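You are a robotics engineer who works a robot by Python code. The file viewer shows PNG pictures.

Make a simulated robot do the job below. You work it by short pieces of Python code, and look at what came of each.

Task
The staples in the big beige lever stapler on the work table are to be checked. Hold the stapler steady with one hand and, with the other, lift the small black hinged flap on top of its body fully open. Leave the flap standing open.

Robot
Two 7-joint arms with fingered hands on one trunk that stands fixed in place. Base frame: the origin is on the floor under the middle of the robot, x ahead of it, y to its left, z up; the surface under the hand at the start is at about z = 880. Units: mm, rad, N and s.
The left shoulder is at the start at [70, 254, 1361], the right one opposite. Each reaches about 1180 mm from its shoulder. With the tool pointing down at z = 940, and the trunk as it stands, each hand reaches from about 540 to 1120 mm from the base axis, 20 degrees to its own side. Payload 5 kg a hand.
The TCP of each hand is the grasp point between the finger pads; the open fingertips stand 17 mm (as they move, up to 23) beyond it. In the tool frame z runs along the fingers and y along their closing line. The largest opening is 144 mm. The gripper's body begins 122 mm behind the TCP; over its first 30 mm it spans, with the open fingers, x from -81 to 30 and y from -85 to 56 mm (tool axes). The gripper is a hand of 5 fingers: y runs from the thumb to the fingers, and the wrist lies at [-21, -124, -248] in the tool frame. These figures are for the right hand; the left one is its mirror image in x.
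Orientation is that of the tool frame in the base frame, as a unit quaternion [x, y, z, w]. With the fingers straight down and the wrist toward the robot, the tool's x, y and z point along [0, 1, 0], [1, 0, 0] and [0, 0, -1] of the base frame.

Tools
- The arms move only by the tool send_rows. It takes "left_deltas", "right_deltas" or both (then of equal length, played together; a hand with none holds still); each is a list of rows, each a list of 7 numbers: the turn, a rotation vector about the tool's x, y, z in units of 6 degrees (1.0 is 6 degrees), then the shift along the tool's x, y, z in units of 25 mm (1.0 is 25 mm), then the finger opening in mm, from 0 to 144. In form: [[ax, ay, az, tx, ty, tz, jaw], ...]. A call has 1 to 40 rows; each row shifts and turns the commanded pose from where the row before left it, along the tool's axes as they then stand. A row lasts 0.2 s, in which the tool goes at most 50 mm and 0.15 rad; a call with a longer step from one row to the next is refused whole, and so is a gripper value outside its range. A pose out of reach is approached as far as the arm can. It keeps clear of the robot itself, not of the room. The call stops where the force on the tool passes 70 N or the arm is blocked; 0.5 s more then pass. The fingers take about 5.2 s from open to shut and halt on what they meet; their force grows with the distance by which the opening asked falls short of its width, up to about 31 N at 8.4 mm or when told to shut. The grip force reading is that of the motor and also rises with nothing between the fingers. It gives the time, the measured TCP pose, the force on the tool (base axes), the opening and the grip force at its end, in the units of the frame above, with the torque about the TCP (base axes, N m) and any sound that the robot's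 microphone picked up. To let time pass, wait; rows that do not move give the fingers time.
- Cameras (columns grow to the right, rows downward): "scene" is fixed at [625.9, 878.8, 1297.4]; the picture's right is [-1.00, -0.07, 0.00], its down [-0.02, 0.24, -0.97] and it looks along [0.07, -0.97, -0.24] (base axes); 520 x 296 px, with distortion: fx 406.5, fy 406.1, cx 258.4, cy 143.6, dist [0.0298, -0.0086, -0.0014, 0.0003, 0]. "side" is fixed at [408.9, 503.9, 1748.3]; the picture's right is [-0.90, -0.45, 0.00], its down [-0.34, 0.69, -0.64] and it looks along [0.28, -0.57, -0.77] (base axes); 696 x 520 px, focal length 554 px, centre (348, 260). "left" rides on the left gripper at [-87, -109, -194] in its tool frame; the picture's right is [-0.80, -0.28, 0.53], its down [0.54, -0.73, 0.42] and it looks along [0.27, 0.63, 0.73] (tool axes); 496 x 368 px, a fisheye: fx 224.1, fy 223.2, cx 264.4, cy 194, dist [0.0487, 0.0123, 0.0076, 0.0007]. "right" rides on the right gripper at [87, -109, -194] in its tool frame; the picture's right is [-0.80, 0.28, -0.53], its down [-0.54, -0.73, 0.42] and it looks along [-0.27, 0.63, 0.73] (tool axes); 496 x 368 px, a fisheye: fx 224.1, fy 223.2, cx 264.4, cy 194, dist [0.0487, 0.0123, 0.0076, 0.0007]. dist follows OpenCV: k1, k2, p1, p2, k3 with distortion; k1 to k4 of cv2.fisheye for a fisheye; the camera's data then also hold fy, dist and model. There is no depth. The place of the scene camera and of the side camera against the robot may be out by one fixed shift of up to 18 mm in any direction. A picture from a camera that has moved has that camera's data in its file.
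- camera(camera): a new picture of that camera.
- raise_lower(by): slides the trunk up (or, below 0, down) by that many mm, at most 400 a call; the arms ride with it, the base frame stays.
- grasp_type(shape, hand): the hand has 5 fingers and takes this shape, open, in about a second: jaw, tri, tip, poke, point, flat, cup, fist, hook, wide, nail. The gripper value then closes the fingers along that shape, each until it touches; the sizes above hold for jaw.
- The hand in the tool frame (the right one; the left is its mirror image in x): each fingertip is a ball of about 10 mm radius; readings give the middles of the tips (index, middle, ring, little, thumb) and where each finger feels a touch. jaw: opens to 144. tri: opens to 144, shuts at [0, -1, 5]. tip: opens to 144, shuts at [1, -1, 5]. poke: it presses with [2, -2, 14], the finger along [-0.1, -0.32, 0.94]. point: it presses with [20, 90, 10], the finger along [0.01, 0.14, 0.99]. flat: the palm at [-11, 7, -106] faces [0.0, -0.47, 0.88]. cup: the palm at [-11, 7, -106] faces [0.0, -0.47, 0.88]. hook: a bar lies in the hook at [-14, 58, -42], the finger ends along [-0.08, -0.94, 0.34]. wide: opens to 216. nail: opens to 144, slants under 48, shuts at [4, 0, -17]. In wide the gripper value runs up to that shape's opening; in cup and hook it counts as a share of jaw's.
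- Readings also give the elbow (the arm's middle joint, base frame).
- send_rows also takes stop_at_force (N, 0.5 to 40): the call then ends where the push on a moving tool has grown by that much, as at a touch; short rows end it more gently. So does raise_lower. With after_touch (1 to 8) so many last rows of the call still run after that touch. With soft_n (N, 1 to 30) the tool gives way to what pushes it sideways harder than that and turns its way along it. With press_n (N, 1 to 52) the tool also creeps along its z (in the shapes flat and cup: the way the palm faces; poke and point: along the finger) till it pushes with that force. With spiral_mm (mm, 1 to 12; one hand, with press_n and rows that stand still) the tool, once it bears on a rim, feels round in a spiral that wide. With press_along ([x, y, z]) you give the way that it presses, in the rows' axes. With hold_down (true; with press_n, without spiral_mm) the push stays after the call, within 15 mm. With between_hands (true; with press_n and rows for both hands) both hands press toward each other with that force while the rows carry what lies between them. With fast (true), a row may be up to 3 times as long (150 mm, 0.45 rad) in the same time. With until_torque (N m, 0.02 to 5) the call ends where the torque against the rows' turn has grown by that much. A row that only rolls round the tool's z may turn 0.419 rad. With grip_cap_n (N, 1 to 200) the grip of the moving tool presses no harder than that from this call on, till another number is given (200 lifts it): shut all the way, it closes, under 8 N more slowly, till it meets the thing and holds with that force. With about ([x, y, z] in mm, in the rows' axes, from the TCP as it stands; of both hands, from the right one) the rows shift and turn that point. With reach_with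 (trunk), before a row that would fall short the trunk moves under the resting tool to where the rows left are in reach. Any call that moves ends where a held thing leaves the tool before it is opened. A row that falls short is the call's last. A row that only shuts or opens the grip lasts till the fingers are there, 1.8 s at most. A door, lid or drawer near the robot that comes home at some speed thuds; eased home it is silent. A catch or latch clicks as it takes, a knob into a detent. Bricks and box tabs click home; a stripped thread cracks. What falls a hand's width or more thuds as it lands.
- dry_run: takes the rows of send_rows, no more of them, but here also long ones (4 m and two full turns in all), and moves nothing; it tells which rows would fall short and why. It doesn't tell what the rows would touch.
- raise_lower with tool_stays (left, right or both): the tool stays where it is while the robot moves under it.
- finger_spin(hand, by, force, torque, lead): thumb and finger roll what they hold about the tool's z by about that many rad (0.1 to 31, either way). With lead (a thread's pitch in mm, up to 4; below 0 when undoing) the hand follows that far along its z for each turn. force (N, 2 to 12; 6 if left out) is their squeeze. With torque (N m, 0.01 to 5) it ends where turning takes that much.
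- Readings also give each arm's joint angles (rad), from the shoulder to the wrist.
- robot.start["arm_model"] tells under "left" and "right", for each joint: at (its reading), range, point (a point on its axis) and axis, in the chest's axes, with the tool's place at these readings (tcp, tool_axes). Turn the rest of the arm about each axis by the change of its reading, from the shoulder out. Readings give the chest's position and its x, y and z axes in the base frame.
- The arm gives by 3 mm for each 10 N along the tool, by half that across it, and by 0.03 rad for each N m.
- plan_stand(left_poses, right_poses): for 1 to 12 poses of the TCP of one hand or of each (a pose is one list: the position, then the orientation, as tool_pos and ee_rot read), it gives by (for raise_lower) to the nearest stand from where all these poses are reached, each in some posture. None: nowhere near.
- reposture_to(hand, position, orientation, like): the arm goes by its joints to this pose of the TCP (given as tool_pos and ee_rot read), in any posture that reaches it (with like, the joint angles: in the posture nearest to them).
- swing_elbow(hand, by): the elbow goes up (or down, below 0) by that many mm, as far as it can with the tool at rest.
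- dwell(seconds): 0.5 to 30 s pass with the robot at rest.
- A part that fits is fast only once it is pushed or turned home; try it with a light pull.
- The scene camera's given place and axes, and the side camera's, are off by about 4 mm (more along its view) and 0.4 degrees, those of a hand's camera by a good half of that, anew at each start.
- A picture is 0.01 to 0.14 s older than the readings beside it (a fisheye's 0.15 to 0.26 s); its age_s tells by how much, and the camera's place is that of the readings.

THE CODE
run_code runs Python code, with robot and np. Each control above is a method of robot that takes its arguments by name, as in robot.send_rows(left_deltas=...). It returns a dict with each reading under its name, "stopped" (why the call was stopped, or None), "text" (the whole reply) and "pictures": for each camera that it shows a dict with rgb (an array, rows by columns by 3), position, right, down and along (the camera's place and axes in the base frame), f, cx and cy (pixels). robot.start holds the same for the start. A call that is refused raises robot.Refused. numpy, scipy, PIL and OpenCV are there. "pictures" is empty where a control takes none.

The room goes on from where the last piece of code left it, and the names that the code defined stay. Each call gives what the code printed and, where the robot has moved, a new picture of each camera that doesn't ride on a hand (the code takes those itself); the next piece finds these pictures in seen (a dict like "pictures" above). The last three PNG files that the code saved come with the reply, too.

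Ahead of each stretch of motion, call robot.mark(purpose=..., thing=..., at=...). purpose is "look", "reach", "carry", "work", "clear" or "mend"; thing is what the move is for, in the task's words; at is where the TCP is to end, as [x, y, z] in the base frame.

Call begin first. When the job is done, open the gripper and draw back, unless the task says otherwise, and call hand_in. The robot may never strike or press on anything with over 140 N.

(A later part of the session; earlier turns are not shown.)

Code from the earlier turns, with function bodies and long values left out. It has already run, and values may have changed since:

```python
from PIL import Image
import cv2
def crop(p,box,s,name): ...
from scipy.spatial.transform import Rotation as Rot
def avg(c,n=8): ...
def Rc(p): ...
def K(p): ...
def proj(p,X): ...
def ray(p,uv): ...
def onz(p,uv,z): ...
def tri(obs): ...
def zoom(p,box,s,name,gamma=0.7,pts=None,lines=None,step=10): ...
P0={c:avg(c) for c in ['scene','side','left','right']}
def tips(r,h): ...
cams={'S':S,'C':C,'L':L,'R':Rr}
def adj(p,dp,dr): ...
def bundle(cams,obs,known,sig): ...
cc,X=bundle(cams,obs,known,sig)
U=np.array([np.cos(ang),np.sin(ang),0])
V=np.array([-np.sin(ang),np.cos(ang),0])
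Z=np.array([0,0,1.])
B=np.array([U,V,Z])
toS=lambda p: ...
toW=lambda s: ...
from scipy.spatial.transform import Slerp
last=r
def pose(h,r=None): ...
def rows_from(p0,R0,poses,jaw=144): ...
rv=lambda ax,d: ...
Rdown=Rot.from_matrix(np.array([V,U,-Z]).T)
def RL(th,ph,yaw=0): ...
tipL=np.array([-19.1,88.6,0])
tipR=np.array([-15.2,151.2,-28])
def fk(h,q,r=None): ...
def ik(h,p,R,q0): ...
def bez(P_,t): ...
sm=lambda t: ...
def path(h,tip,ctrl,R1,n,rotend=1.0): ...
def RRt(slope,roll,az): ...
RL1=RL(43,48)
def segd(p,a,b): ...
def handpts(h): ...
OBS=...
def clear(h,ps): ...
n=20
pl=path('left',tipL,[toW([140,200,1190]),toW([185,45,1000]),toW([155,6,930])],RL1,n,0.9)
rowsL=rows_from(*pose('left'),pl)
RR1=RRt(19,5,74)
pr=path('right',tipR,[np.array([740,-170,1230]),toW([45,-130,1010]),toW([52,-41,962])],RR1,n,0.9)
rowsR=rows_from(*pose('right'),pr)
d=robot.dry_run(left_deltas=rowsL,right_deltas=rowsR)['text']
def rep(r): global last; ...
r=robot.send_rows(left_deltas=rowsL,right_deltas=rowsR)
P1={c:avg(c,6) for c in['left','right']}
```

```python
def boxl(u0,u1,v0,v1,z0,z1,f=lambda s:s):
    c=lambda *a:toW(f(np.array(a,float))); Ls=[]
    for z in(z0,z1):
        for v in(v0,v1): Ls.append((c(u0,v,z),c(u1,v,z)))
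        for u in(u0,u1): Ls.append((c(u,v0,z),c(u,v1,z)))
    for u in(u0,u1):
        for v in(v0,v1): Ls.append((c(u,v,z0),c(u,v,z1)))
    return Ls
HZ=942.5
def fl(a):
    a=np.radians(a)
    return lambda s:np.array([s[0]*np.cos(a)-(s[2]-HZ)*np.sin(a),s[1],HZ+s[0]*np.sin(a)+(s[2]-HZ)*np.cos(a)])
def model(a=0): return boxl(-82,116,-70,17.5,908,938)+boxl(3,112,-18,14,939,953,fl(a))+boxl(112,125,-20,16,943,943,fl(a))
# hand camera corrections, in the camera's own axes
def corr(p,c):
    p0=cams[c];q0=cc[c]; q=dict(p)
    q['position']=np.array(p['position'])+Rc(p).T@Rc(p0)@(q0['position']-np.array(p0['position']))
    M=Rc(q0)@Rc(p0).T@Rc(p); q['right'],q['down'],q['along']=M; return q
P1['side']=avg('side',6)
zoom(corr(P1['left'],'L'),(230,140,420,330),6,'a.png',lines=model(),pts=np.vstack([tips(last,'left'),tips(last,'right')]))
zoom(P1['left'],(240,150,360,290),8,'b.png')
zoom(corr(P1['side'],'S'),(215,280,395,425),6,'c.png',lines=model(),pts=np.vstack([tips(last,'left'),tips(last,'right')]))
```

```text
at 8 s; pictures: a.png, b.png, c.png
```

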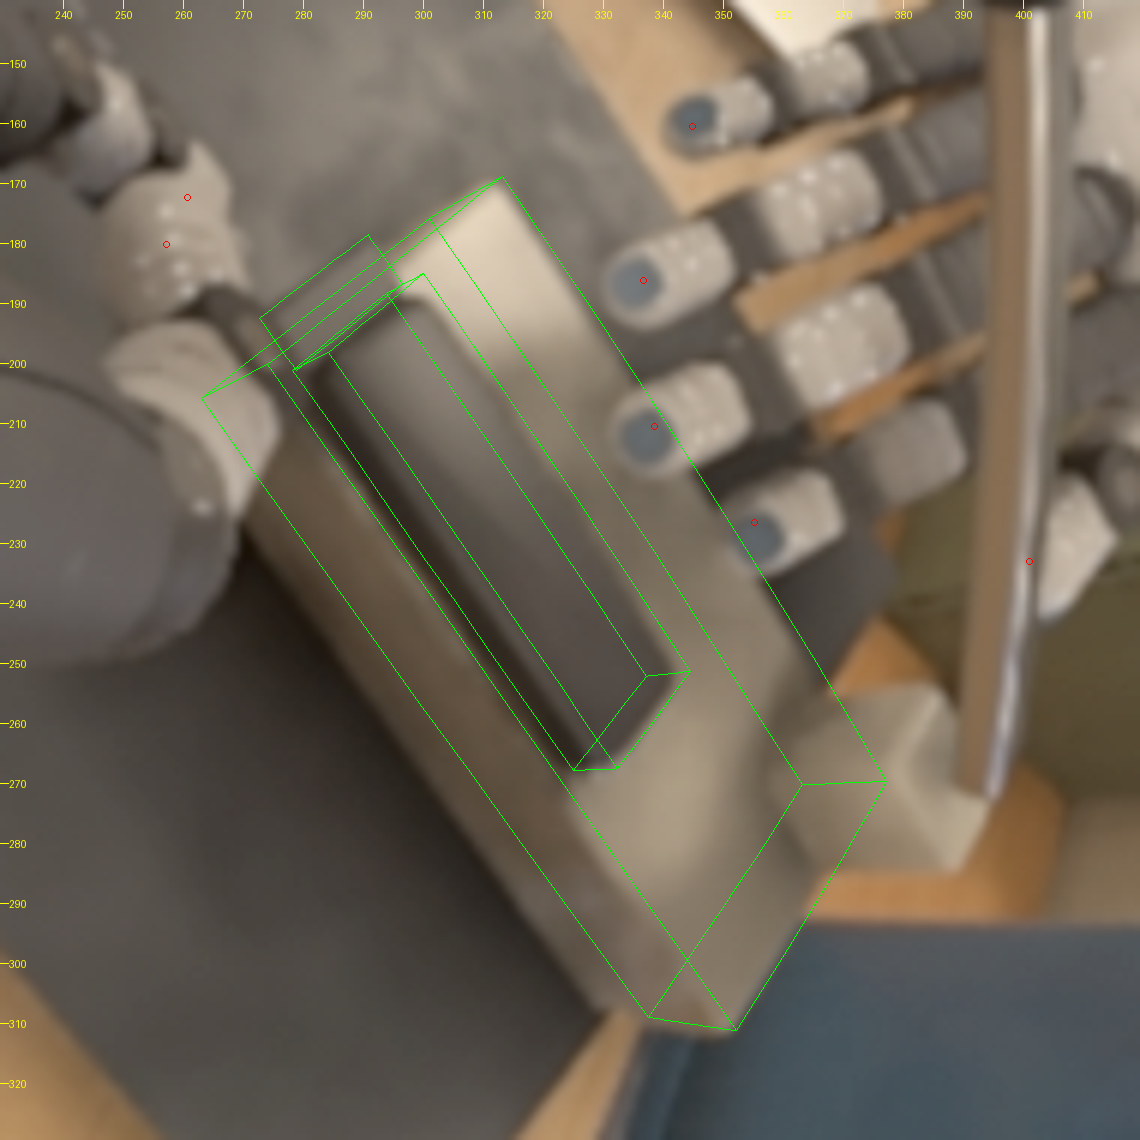

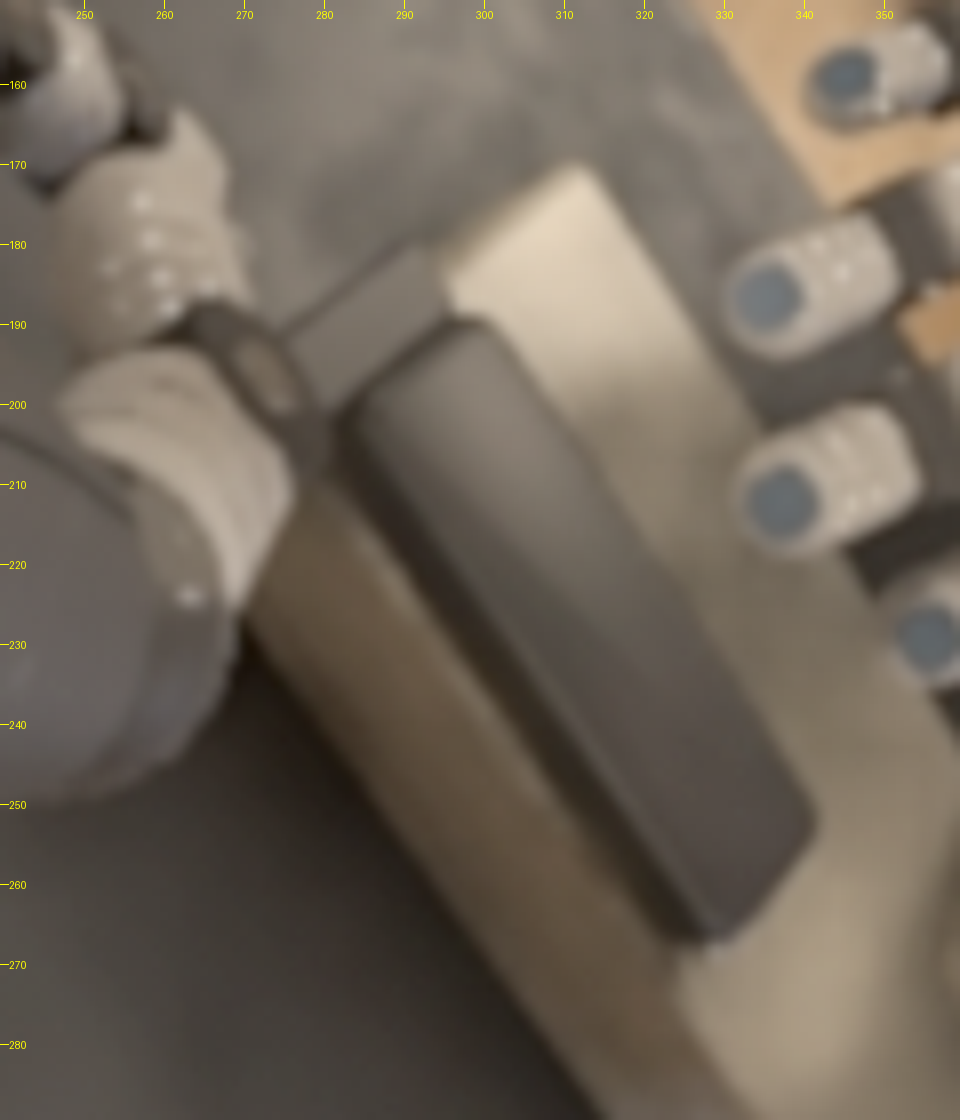

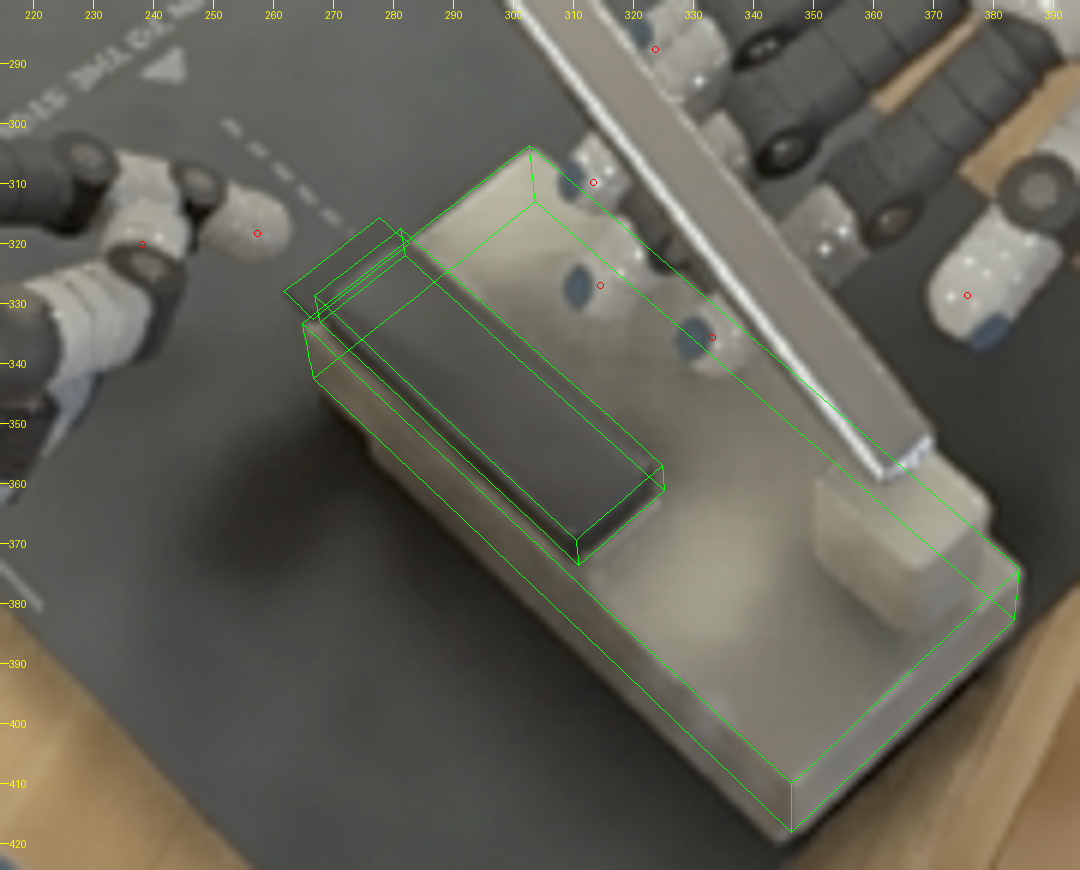

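```python
p,R=pose('right')
ps=[(p+np.array([0,0,-k])+V*k/11*2,R) for k in(4,8,11,11,11,11,11,11)]
robot.mark(purpose='work',thing='hold the stapler steady',at=(p+[0,0,-14]).round().tolist())
r=robot.send_rows(right_deltas=rows_from(p,R,ps),press_n=10,press_along=R.inv().apply([0,0,-1]).tolist(),hold_down=True);rep(r)
print(r['text'])
```

```text
t 9.7 stopped None
left tipsS [[153.8, 4.1, 930.6]] F_S [-0.7  0.5 -0.4] q [0.981, 0.325, -0.616, 0.789, 1.501, -1.815, -0.087]
right tipsS [[16.9, -47.0, 947.7], [51.7, -41.5, 943.0], [79.5, -63.3, 943.7]] F_S [0.4 0.7 7.4] q [0.958, 0.862, -1.452, 2.073, -2.32, 0.63, -2.731]
['left_mean force: [0.23, 0.22, -0.04]', 'right_mean force: [-0.66, -1.0, 6.48]', 'right_still pressing with: 10', 'right_touch: [-, [-16.3, 150.8, -21.7], [-47.2, 137.7, -26.4], -, -]', "right joints allow a turn about the tool's z of: [1.745, -0.175]"]
t: 9.7
left_tool_pos: [754.4, 158.0, 956.7]
left_ee_rot: [0.778, 0.374, -0.502, -0.051]
left_contact_force: [-0.5, 0.7, -0.4]
left_mean force: [0.23, 0.22, -0.04]
left_ft_torque: [0.0, -0.01, -0.01]
left_finger_gap: 136.5
left_finger_force: 0.1
left_shape: point
left_fingertips: [[-19.1, 88.6, -0.1], [14.0, -9.8, -81.8], [35.5, -13.7, -88.9], [53.4, -15.1, -93.7], [-25.3, 43.3, -38.3]]
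left_joint angles: [0.981, 0.325, -0.616, 0.789, 1.501, -1.815, -0.087]
left_elbow: [460.0, 383.9, 1133.3]
right_tool_pos: [589.2, -35.1, 886.2]
right_ee_rot: [0.298, 0.949, 0.104, -0.009]
right_contact_force: [0.6, 0.5, 7.4]
right_mean force: [-0.66, -1.0, 6.48]
right_still pressing with: 10
right_ft_torque: [0.68, -0.68, -0.01]
right_finger_gap: 0.0
right_finger_force: 0.0
right_shape: flat
right_fingertips: [[17.3, 137.4, -34.5], [-14.9, 151.5, -29.5], [-47.5, 139.0, -35.3], [-76.5, 103.7, -46.4], [57.8, 80.1, -66.9]]
right_touch: [-, [-16.3, 150.8, -21.7], [-47.2, 137.7, -26.4], -, -]
right_joint angles: [0.958, 0.862, -1.452, 2.073, -2.32, 0.63, -2.731]
right_elbow: [342.7, -584.5, 1175.9]
right joints allow a turn about the tool's z of: [1.745, -0.175]
trunk travel left (down, up): [-459.0, 481.0]
chest position: [7.7, 0.2, 1361.8]
chest axes: [[1.0, 0.0001, -0.0056], [-0.0001, 1.0, 0.0002], [0.0056, -0.0002, 1.0]]
at 10 s; pictures: scene, side
```

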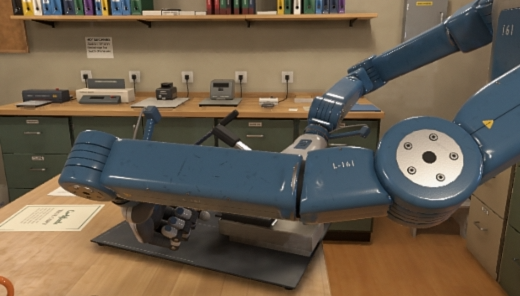

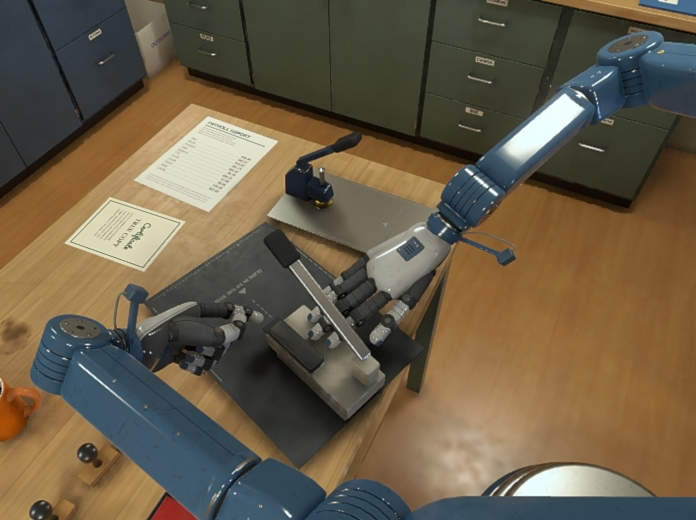

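```python
P2={c:avg(c,6) for c in['left','side','scene']}
a=np.vstack([P0['scene']['rgb'][215:296,80:340],P2['scene']['rgb'][215:296,80:340]])
Image.fromarray(a).resize((a.shape[1]*6,a.shape[0]*6),Image.BICUBIC).save('a.png')
def shift(p,q,box):
    g=lambda x:cv2.cvtColor(x['rgb'][box[1]:box[3],box[0]:box[2]],cv2.COLOR_RGB2GRAY).astype(np.float32)
    W=np.eye(2,3,dtype=np.float32); c,W=cv2.findTransformECC(g(p),g(q),W,cv2.MOTION_TRANSLATION,(3,100,1e-5),None,1); return round(c,3),W[:,2].round(2)
print('FL',shift(P0['scene'],P2['scene'],(84,230,115,252)),'RL',shift(P0['scene'],P2['scene'],(275,270,310,295)),'RR side',shift(P0['side'],P2['side'],(408,338,430,360)))
zoom(corr(P2['left'],'L'),(230,140,420,330),6,'b.png',lines=model(),pts=np.vstack([tips(last,'left'),tips(last,'right')]))
print(robot.camera(camera='side')['text'])
```

```text
FL (0.996, array([-0.08,  0.03], dtype=float32)) RL (0.996, array([-0.12, -0.02], dtype=float32)) RR side (0.417, array([0.85, 0.04], dtype=float32))
taken
at 10 s; pictures: a.png, b.png
```

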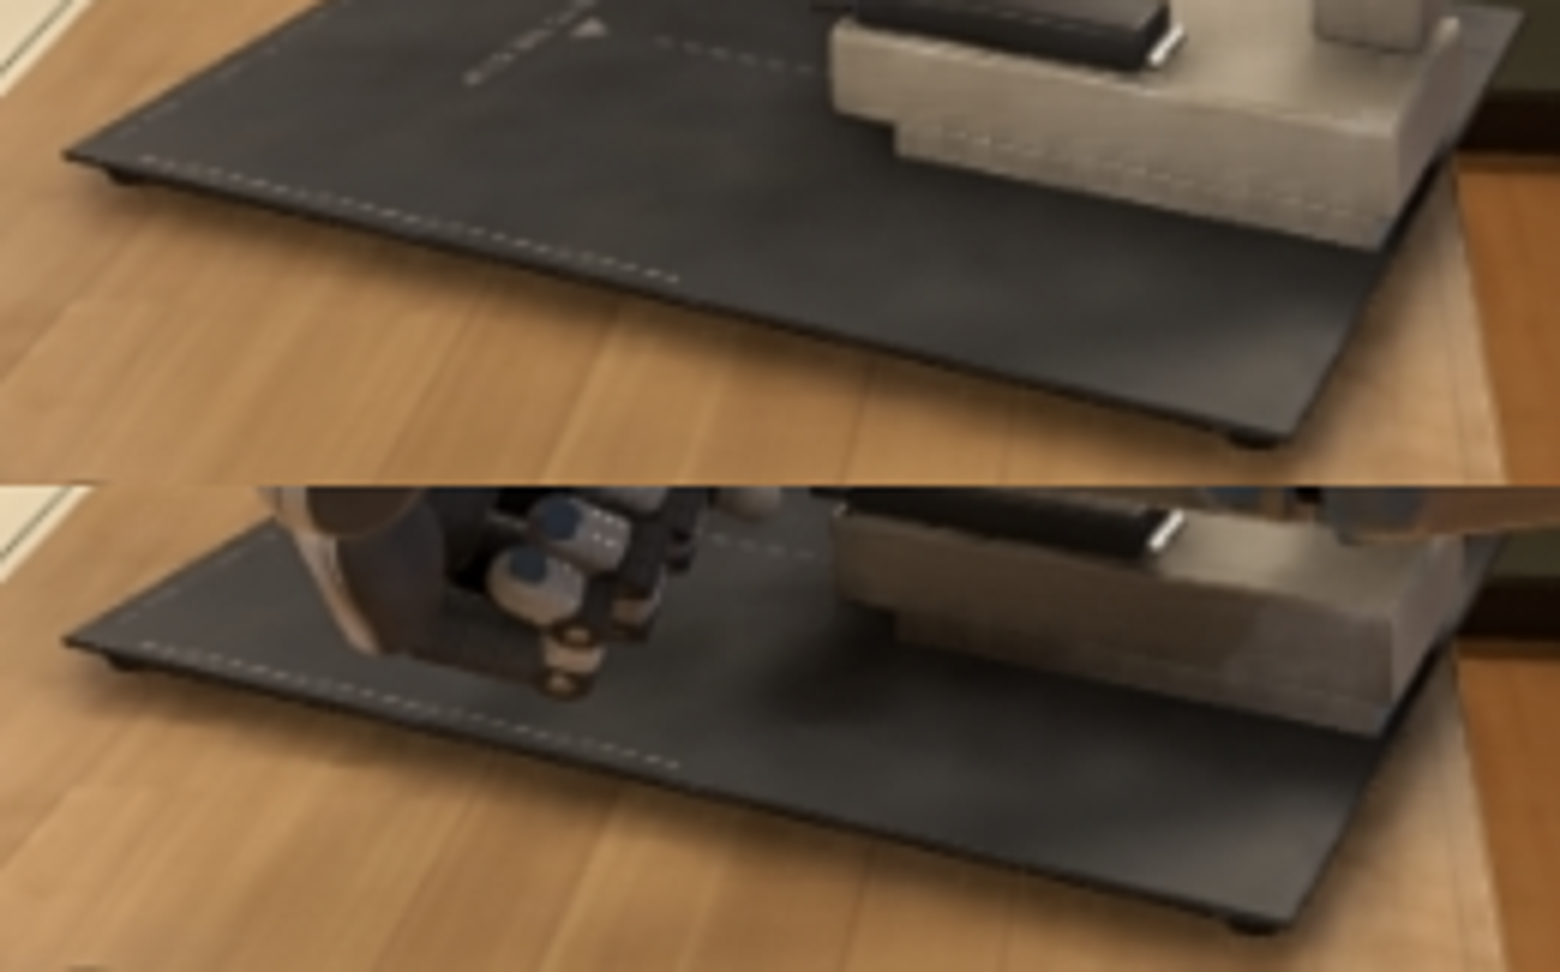

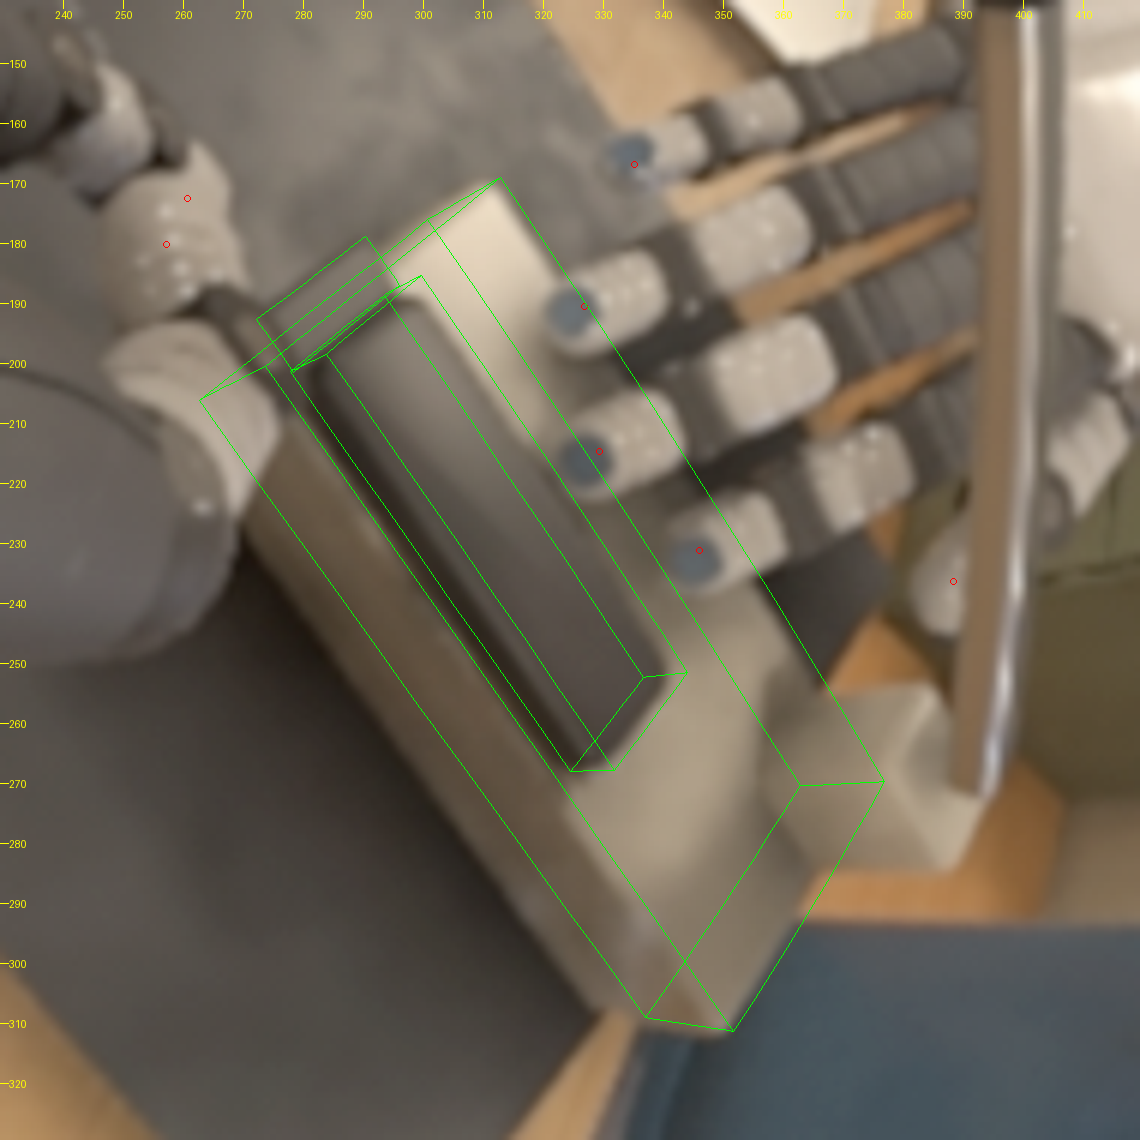

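```python
p,R=pose('left'); s0=toS(tips(last,'left')[0])
way=[s0+(np.array([131,4,921.5])-s0)*np.array([k,k,min(1,k*1.4)]) for k in np.linspace(0,1,6)[1:]]+[np.array([u,4,921.5]) for u in(129,127.5,126.3,125.3,124.3,123.3,122.3)]
ps=[(toW(s)-RL1.apply(tipL),RL1) for s in way]
robot.mark(purpose='reach',thing='tab of the black flap',at=(toW([124.5,4,921.5])-RL1.apply(tipL)).round().tolist())
r=robot.send_rows(left_deltas=rows_from(p,R,ps),stop_at_force=2.0);rep(r)
P3={c:avg(c,4) for c in['left','side','scene']}
zoom(corr(P3['left'],'L'),(220,120,380,290),6,'a.png',pts=tips(last,'left'))
zoom(corr(P3['side'],'S'),(215,280,345,385),8,'b.png',pts=tips(last,'left'))
zoom(corr(P3['scene'],'C'),(160,190,290,260),8,'c.png',pts=tips(last,'left'))
```

```text
t 13.0 stopped stopped in row 12 (left hand): the force on the tool changed by as much as was asked; the commanded pose now lies on the row's line, as far along as the tool got
left tipsS [[126.6, 0.7, 923.2]] F_S [ 2.2 -1.2 -0.2] q [0.892, 0.382, -0.588, 0.951, 1.518, -1.81, -0.021]
right tipsS [[17.2, -46.3, 949.5], [51.8, -39.1, 943.9], [78.1, -59.7, 944.7]] F_S [0.5 1.6 9.5] q [0.951, 0.862, -1.45, 2.073, -2.328, 0.621, -2.731]
['left_touch: [[-20.3, 84.1, 6.8], -, -, -, -]', 'right_still pressing with: 10', 'right_touch: [-, [-15.8, 149.2, -21.4], [-46.0, 136.7, -26.4], -, -]', "left joints allow a turn about the tool's z of: [0.698, -1.92]"]
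at 13 s; pictures: scene, side, a.png, b.png, c.png
```

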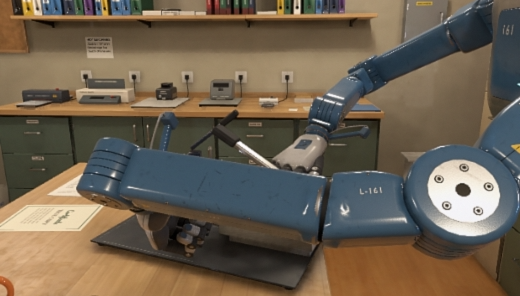

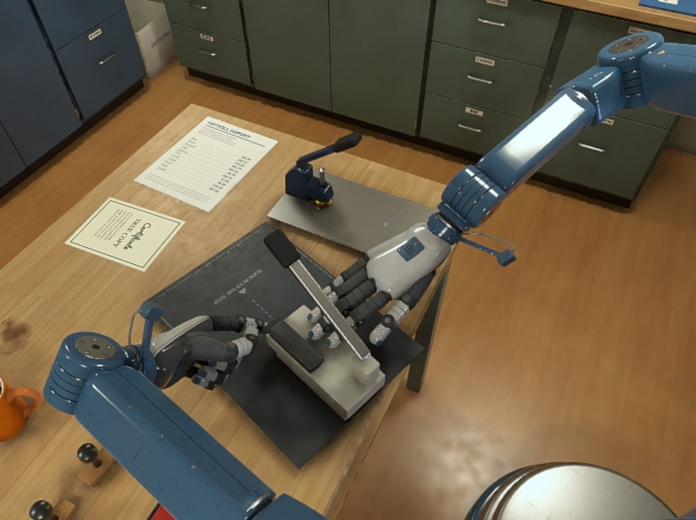

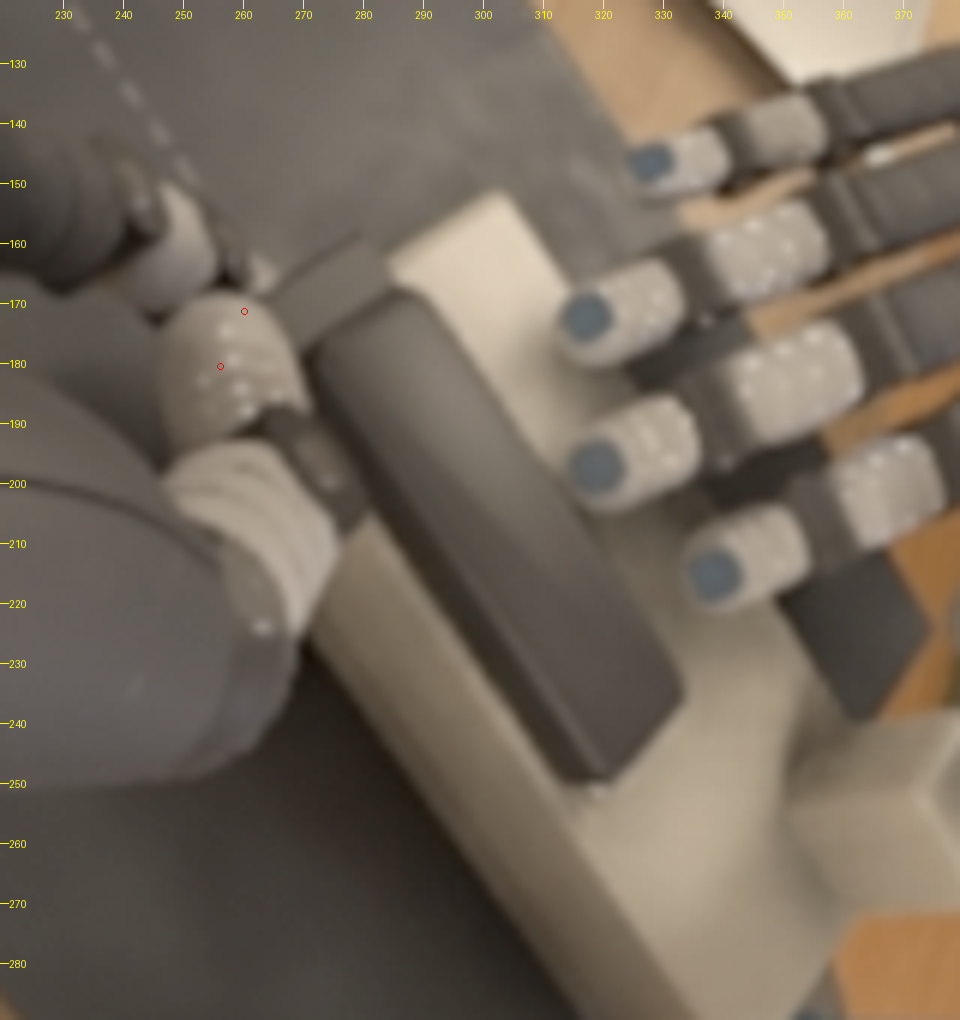

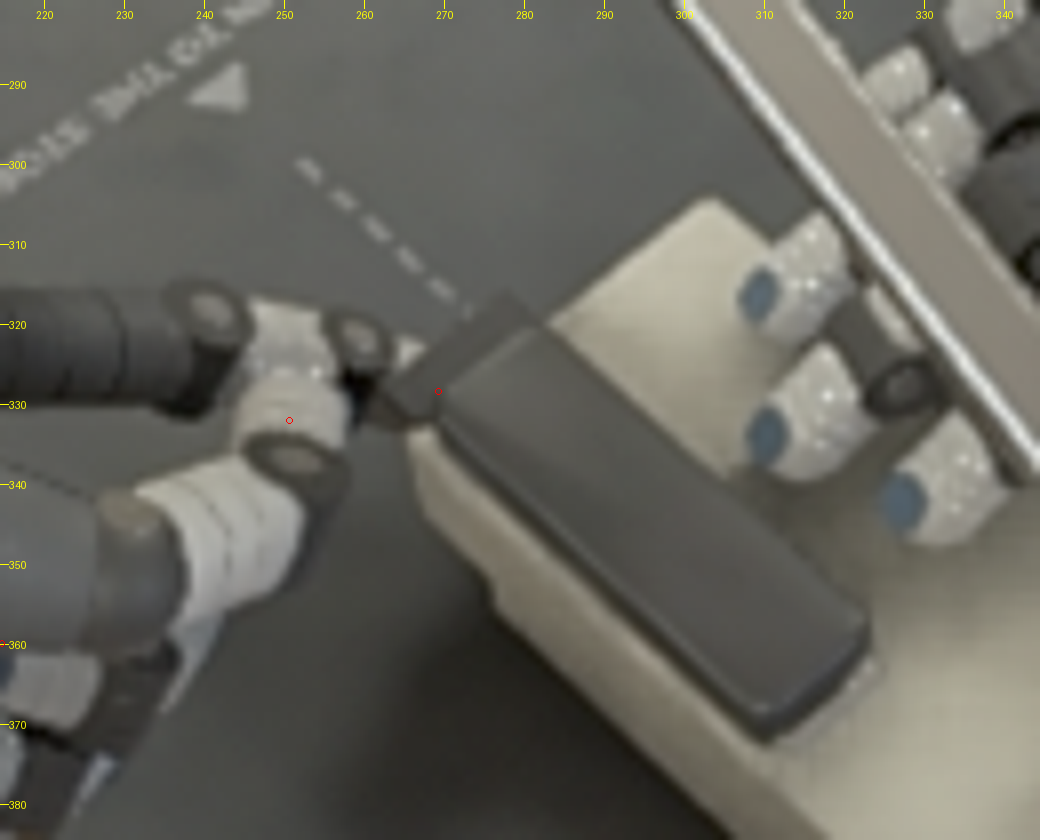

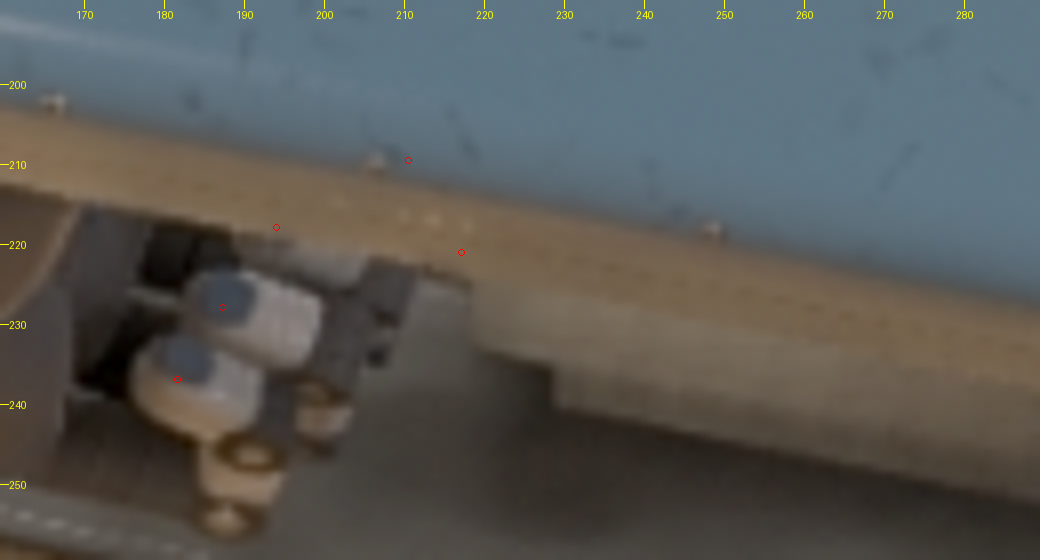

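```python
p,R=pose('left'); s0=toS(p+R.apply(tipL)); print(s0,last['left_fingertips'][0])
u0=s0[0]+0.7
way=[(u0,926),(u0,929.5),(u0,933),(u0,936.5),(u0-.3,940),(u0-1.3,943.5),(u0-3,947),(u0-5.5,950.5),(u0-8.5,954),(u0-11.5,957.5),(u0-14,961),(u0-16,965)]
ps=[(toW([u,s0[1],z])-R.apply(tipL),R) for u,z in way]
robot.mark(purpose='work',thing='lift the black flap open',at=ps[-1][0].round().tolist())
r=robot.send_rows(left_deltas=rows_from(p,R,ps),stop_at_force=12);rep(r)
P3={c:avg(c,3) for c in['left','side']}
zoom(corr(P3['left'],'L'),(220,120,380,290),6,'a.png',pts=tips(last,'left'))
zoom(corr(P3['side'],'S'),(215,280,345,385),8,'b.png',pts=tips(last,'left'))
```

```text
[125.24285764   2.182908   923.21890913] [-20.1, 90.3, -0.1]
t 16.0 stopped None
left tipsS [[108.2, 2.8, 965.0]] F_S [ 0.1 -0.6  0.1] q [0.895, 0.45, -0.625, 1.084, 1.611, -1.815, 0.077]
right tipsS [[17.3, -46.6, 949.8], [51.9, -39.3, 944.2], [78.3, -61.4, 944.3]] F_S [ 0.2  0.4 10.3] q [0.951, 0.864, -1.45, 2.072, -2.327, 0.618, -2.731]
['left_touch: [[-26.9, 77.0, -23.8], -, -, -, -]', 'right_still pressing with: 10', 'right_touch: [-, [-15.9, 148.8, -19.4], [-46.9, 136.4, -25.0], -, -]', "left joints allow a turn about the tool's z of: [0.873, -2.094]"]
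at 16 s; pictures: scene, side, a.png, b.png
```

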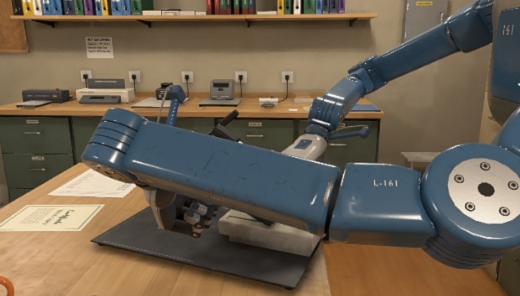

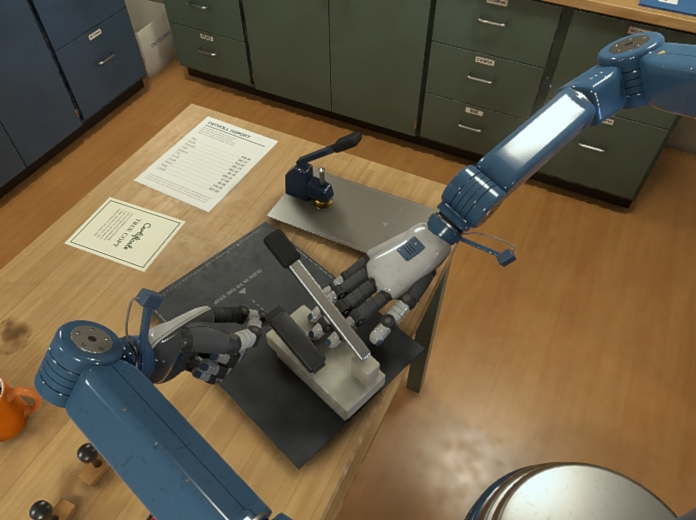

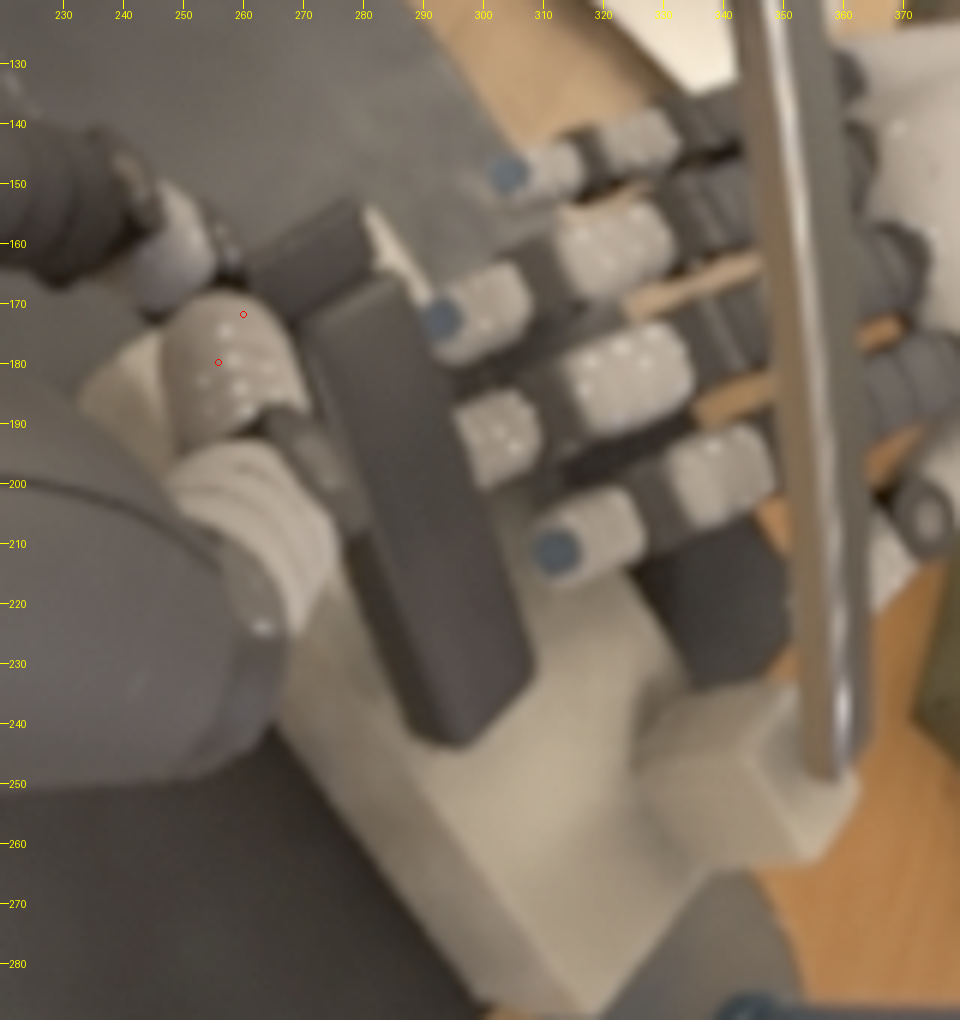

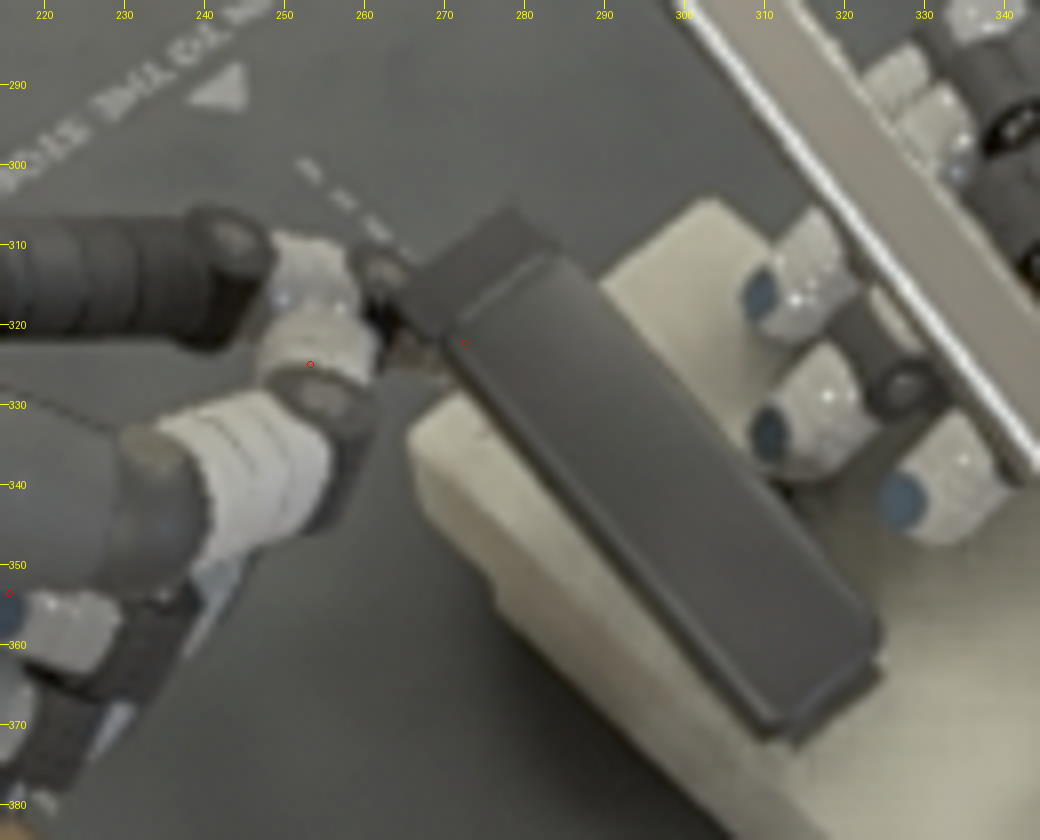

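```python
HZ=941
p,R=pose('left'); s0=toS(p+R.apply(tipL)); a0=np.degrees(np.arctan2(s0[2]-HZ,s0[0])); r0=np.hypot(s0[2]-HZ,s0[0])
angs=list(np.linspace(a0,76,26)[1:])+list(76+1.5*np.arange(1,16))
RL2=RL(30,48); sl=Slerp([0,1],Rot.concatenate([R,RL2]))
def arc(a,rad,v): return toW([rad*np.cos(np.radians(a)),v,HZ+rad*np.sin(np.radians(a))])
ps=[]
for a in angs:
    k=min(1,(a-a0)/(76-a0)); Rk=sl(k); ps.append((arc(a,r0+(102-r0)*k,s0[1]+(1-s0[1])*k)-Rk.apply(tipL),Rk))
rows=rows_from(p,R,ps); print(clear('left',ps))
d=robot.dry_run(left_deltas=rows)['text'];print(d[:200]);assert d.startswith('every row')
robot.mark(purpose='work',thing='lift the black flap fully open',at=ps[-1][0].round().tolist())
r=robot.send_rows(left_deltas=rows,stop_at_force=2.2);rep(r)
s=toS(tips(last,'left')[0]);print('tip angle',np.degrees(np.arctan2(s[2]-HZ,s[0])))
P3={c:avg(c,3) for c in['left','side','right']}
zoom(corr(P3['left'],'L'),(190,100,380,290),6,'a.png',pts=tips(last,'left'))
zoom(corr(P3['side'],'S'),(245,280,395,405),7,'b.png',pts=tips(last,'left'))
zoom(corr(P3['right'],'R'),(190,0,440,190),5,'c.png',pts=tips(last,'left'))
```

```text
{'lever': (25, 24), 'grip': (55, 15), 'emb': (343, 1), 'zmin': 959}
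every row is in reach
left fingertips at the last pose, as now bent (base frame): [[637.0, 133.0, 1043.0], [631.0, 253.0, 1098.0], [637.0, 272.0, 1088.0], [645.0, 286.0, 1077.0], [631.0, 175.0, 1084.0
t 22.9 stopped stopped in row 32 (left hand): the force on the tool changed by as much as was asked; the commanded pose now lies on the row's line, as far along as the tool got
left tipsS [[14.4, 2.7, 1043.2]] F_S [ 2.8  0.3 -1.3] q [0.613, 0.702, -0.414, 1.709, 1.695, -1.641, 0.379]
right tipsS [[17.1, -46.7, 949.6], [51.7, -39.4, 944.0], [79.2, -60.7, 945.2]] F_S [-0.4 -0.3  9.2] q [0.951, 0.864, -1.45, 2.07, -2.325, 0.616, -2.733]
['left_touch: [[-22.0, 83.2, 1.3], -, -, -, -]', 'right_still pressing with: 10', 'right_touch: [-, [-16.1, 149.1, -21.2], -, -, -]', "left joints allow a turn about the tool's z of: [1.745, -2.793]"]
tip angle 81.95677119529407
at 23 s; pictures: scene, side, a.png, b.png, c.png
```

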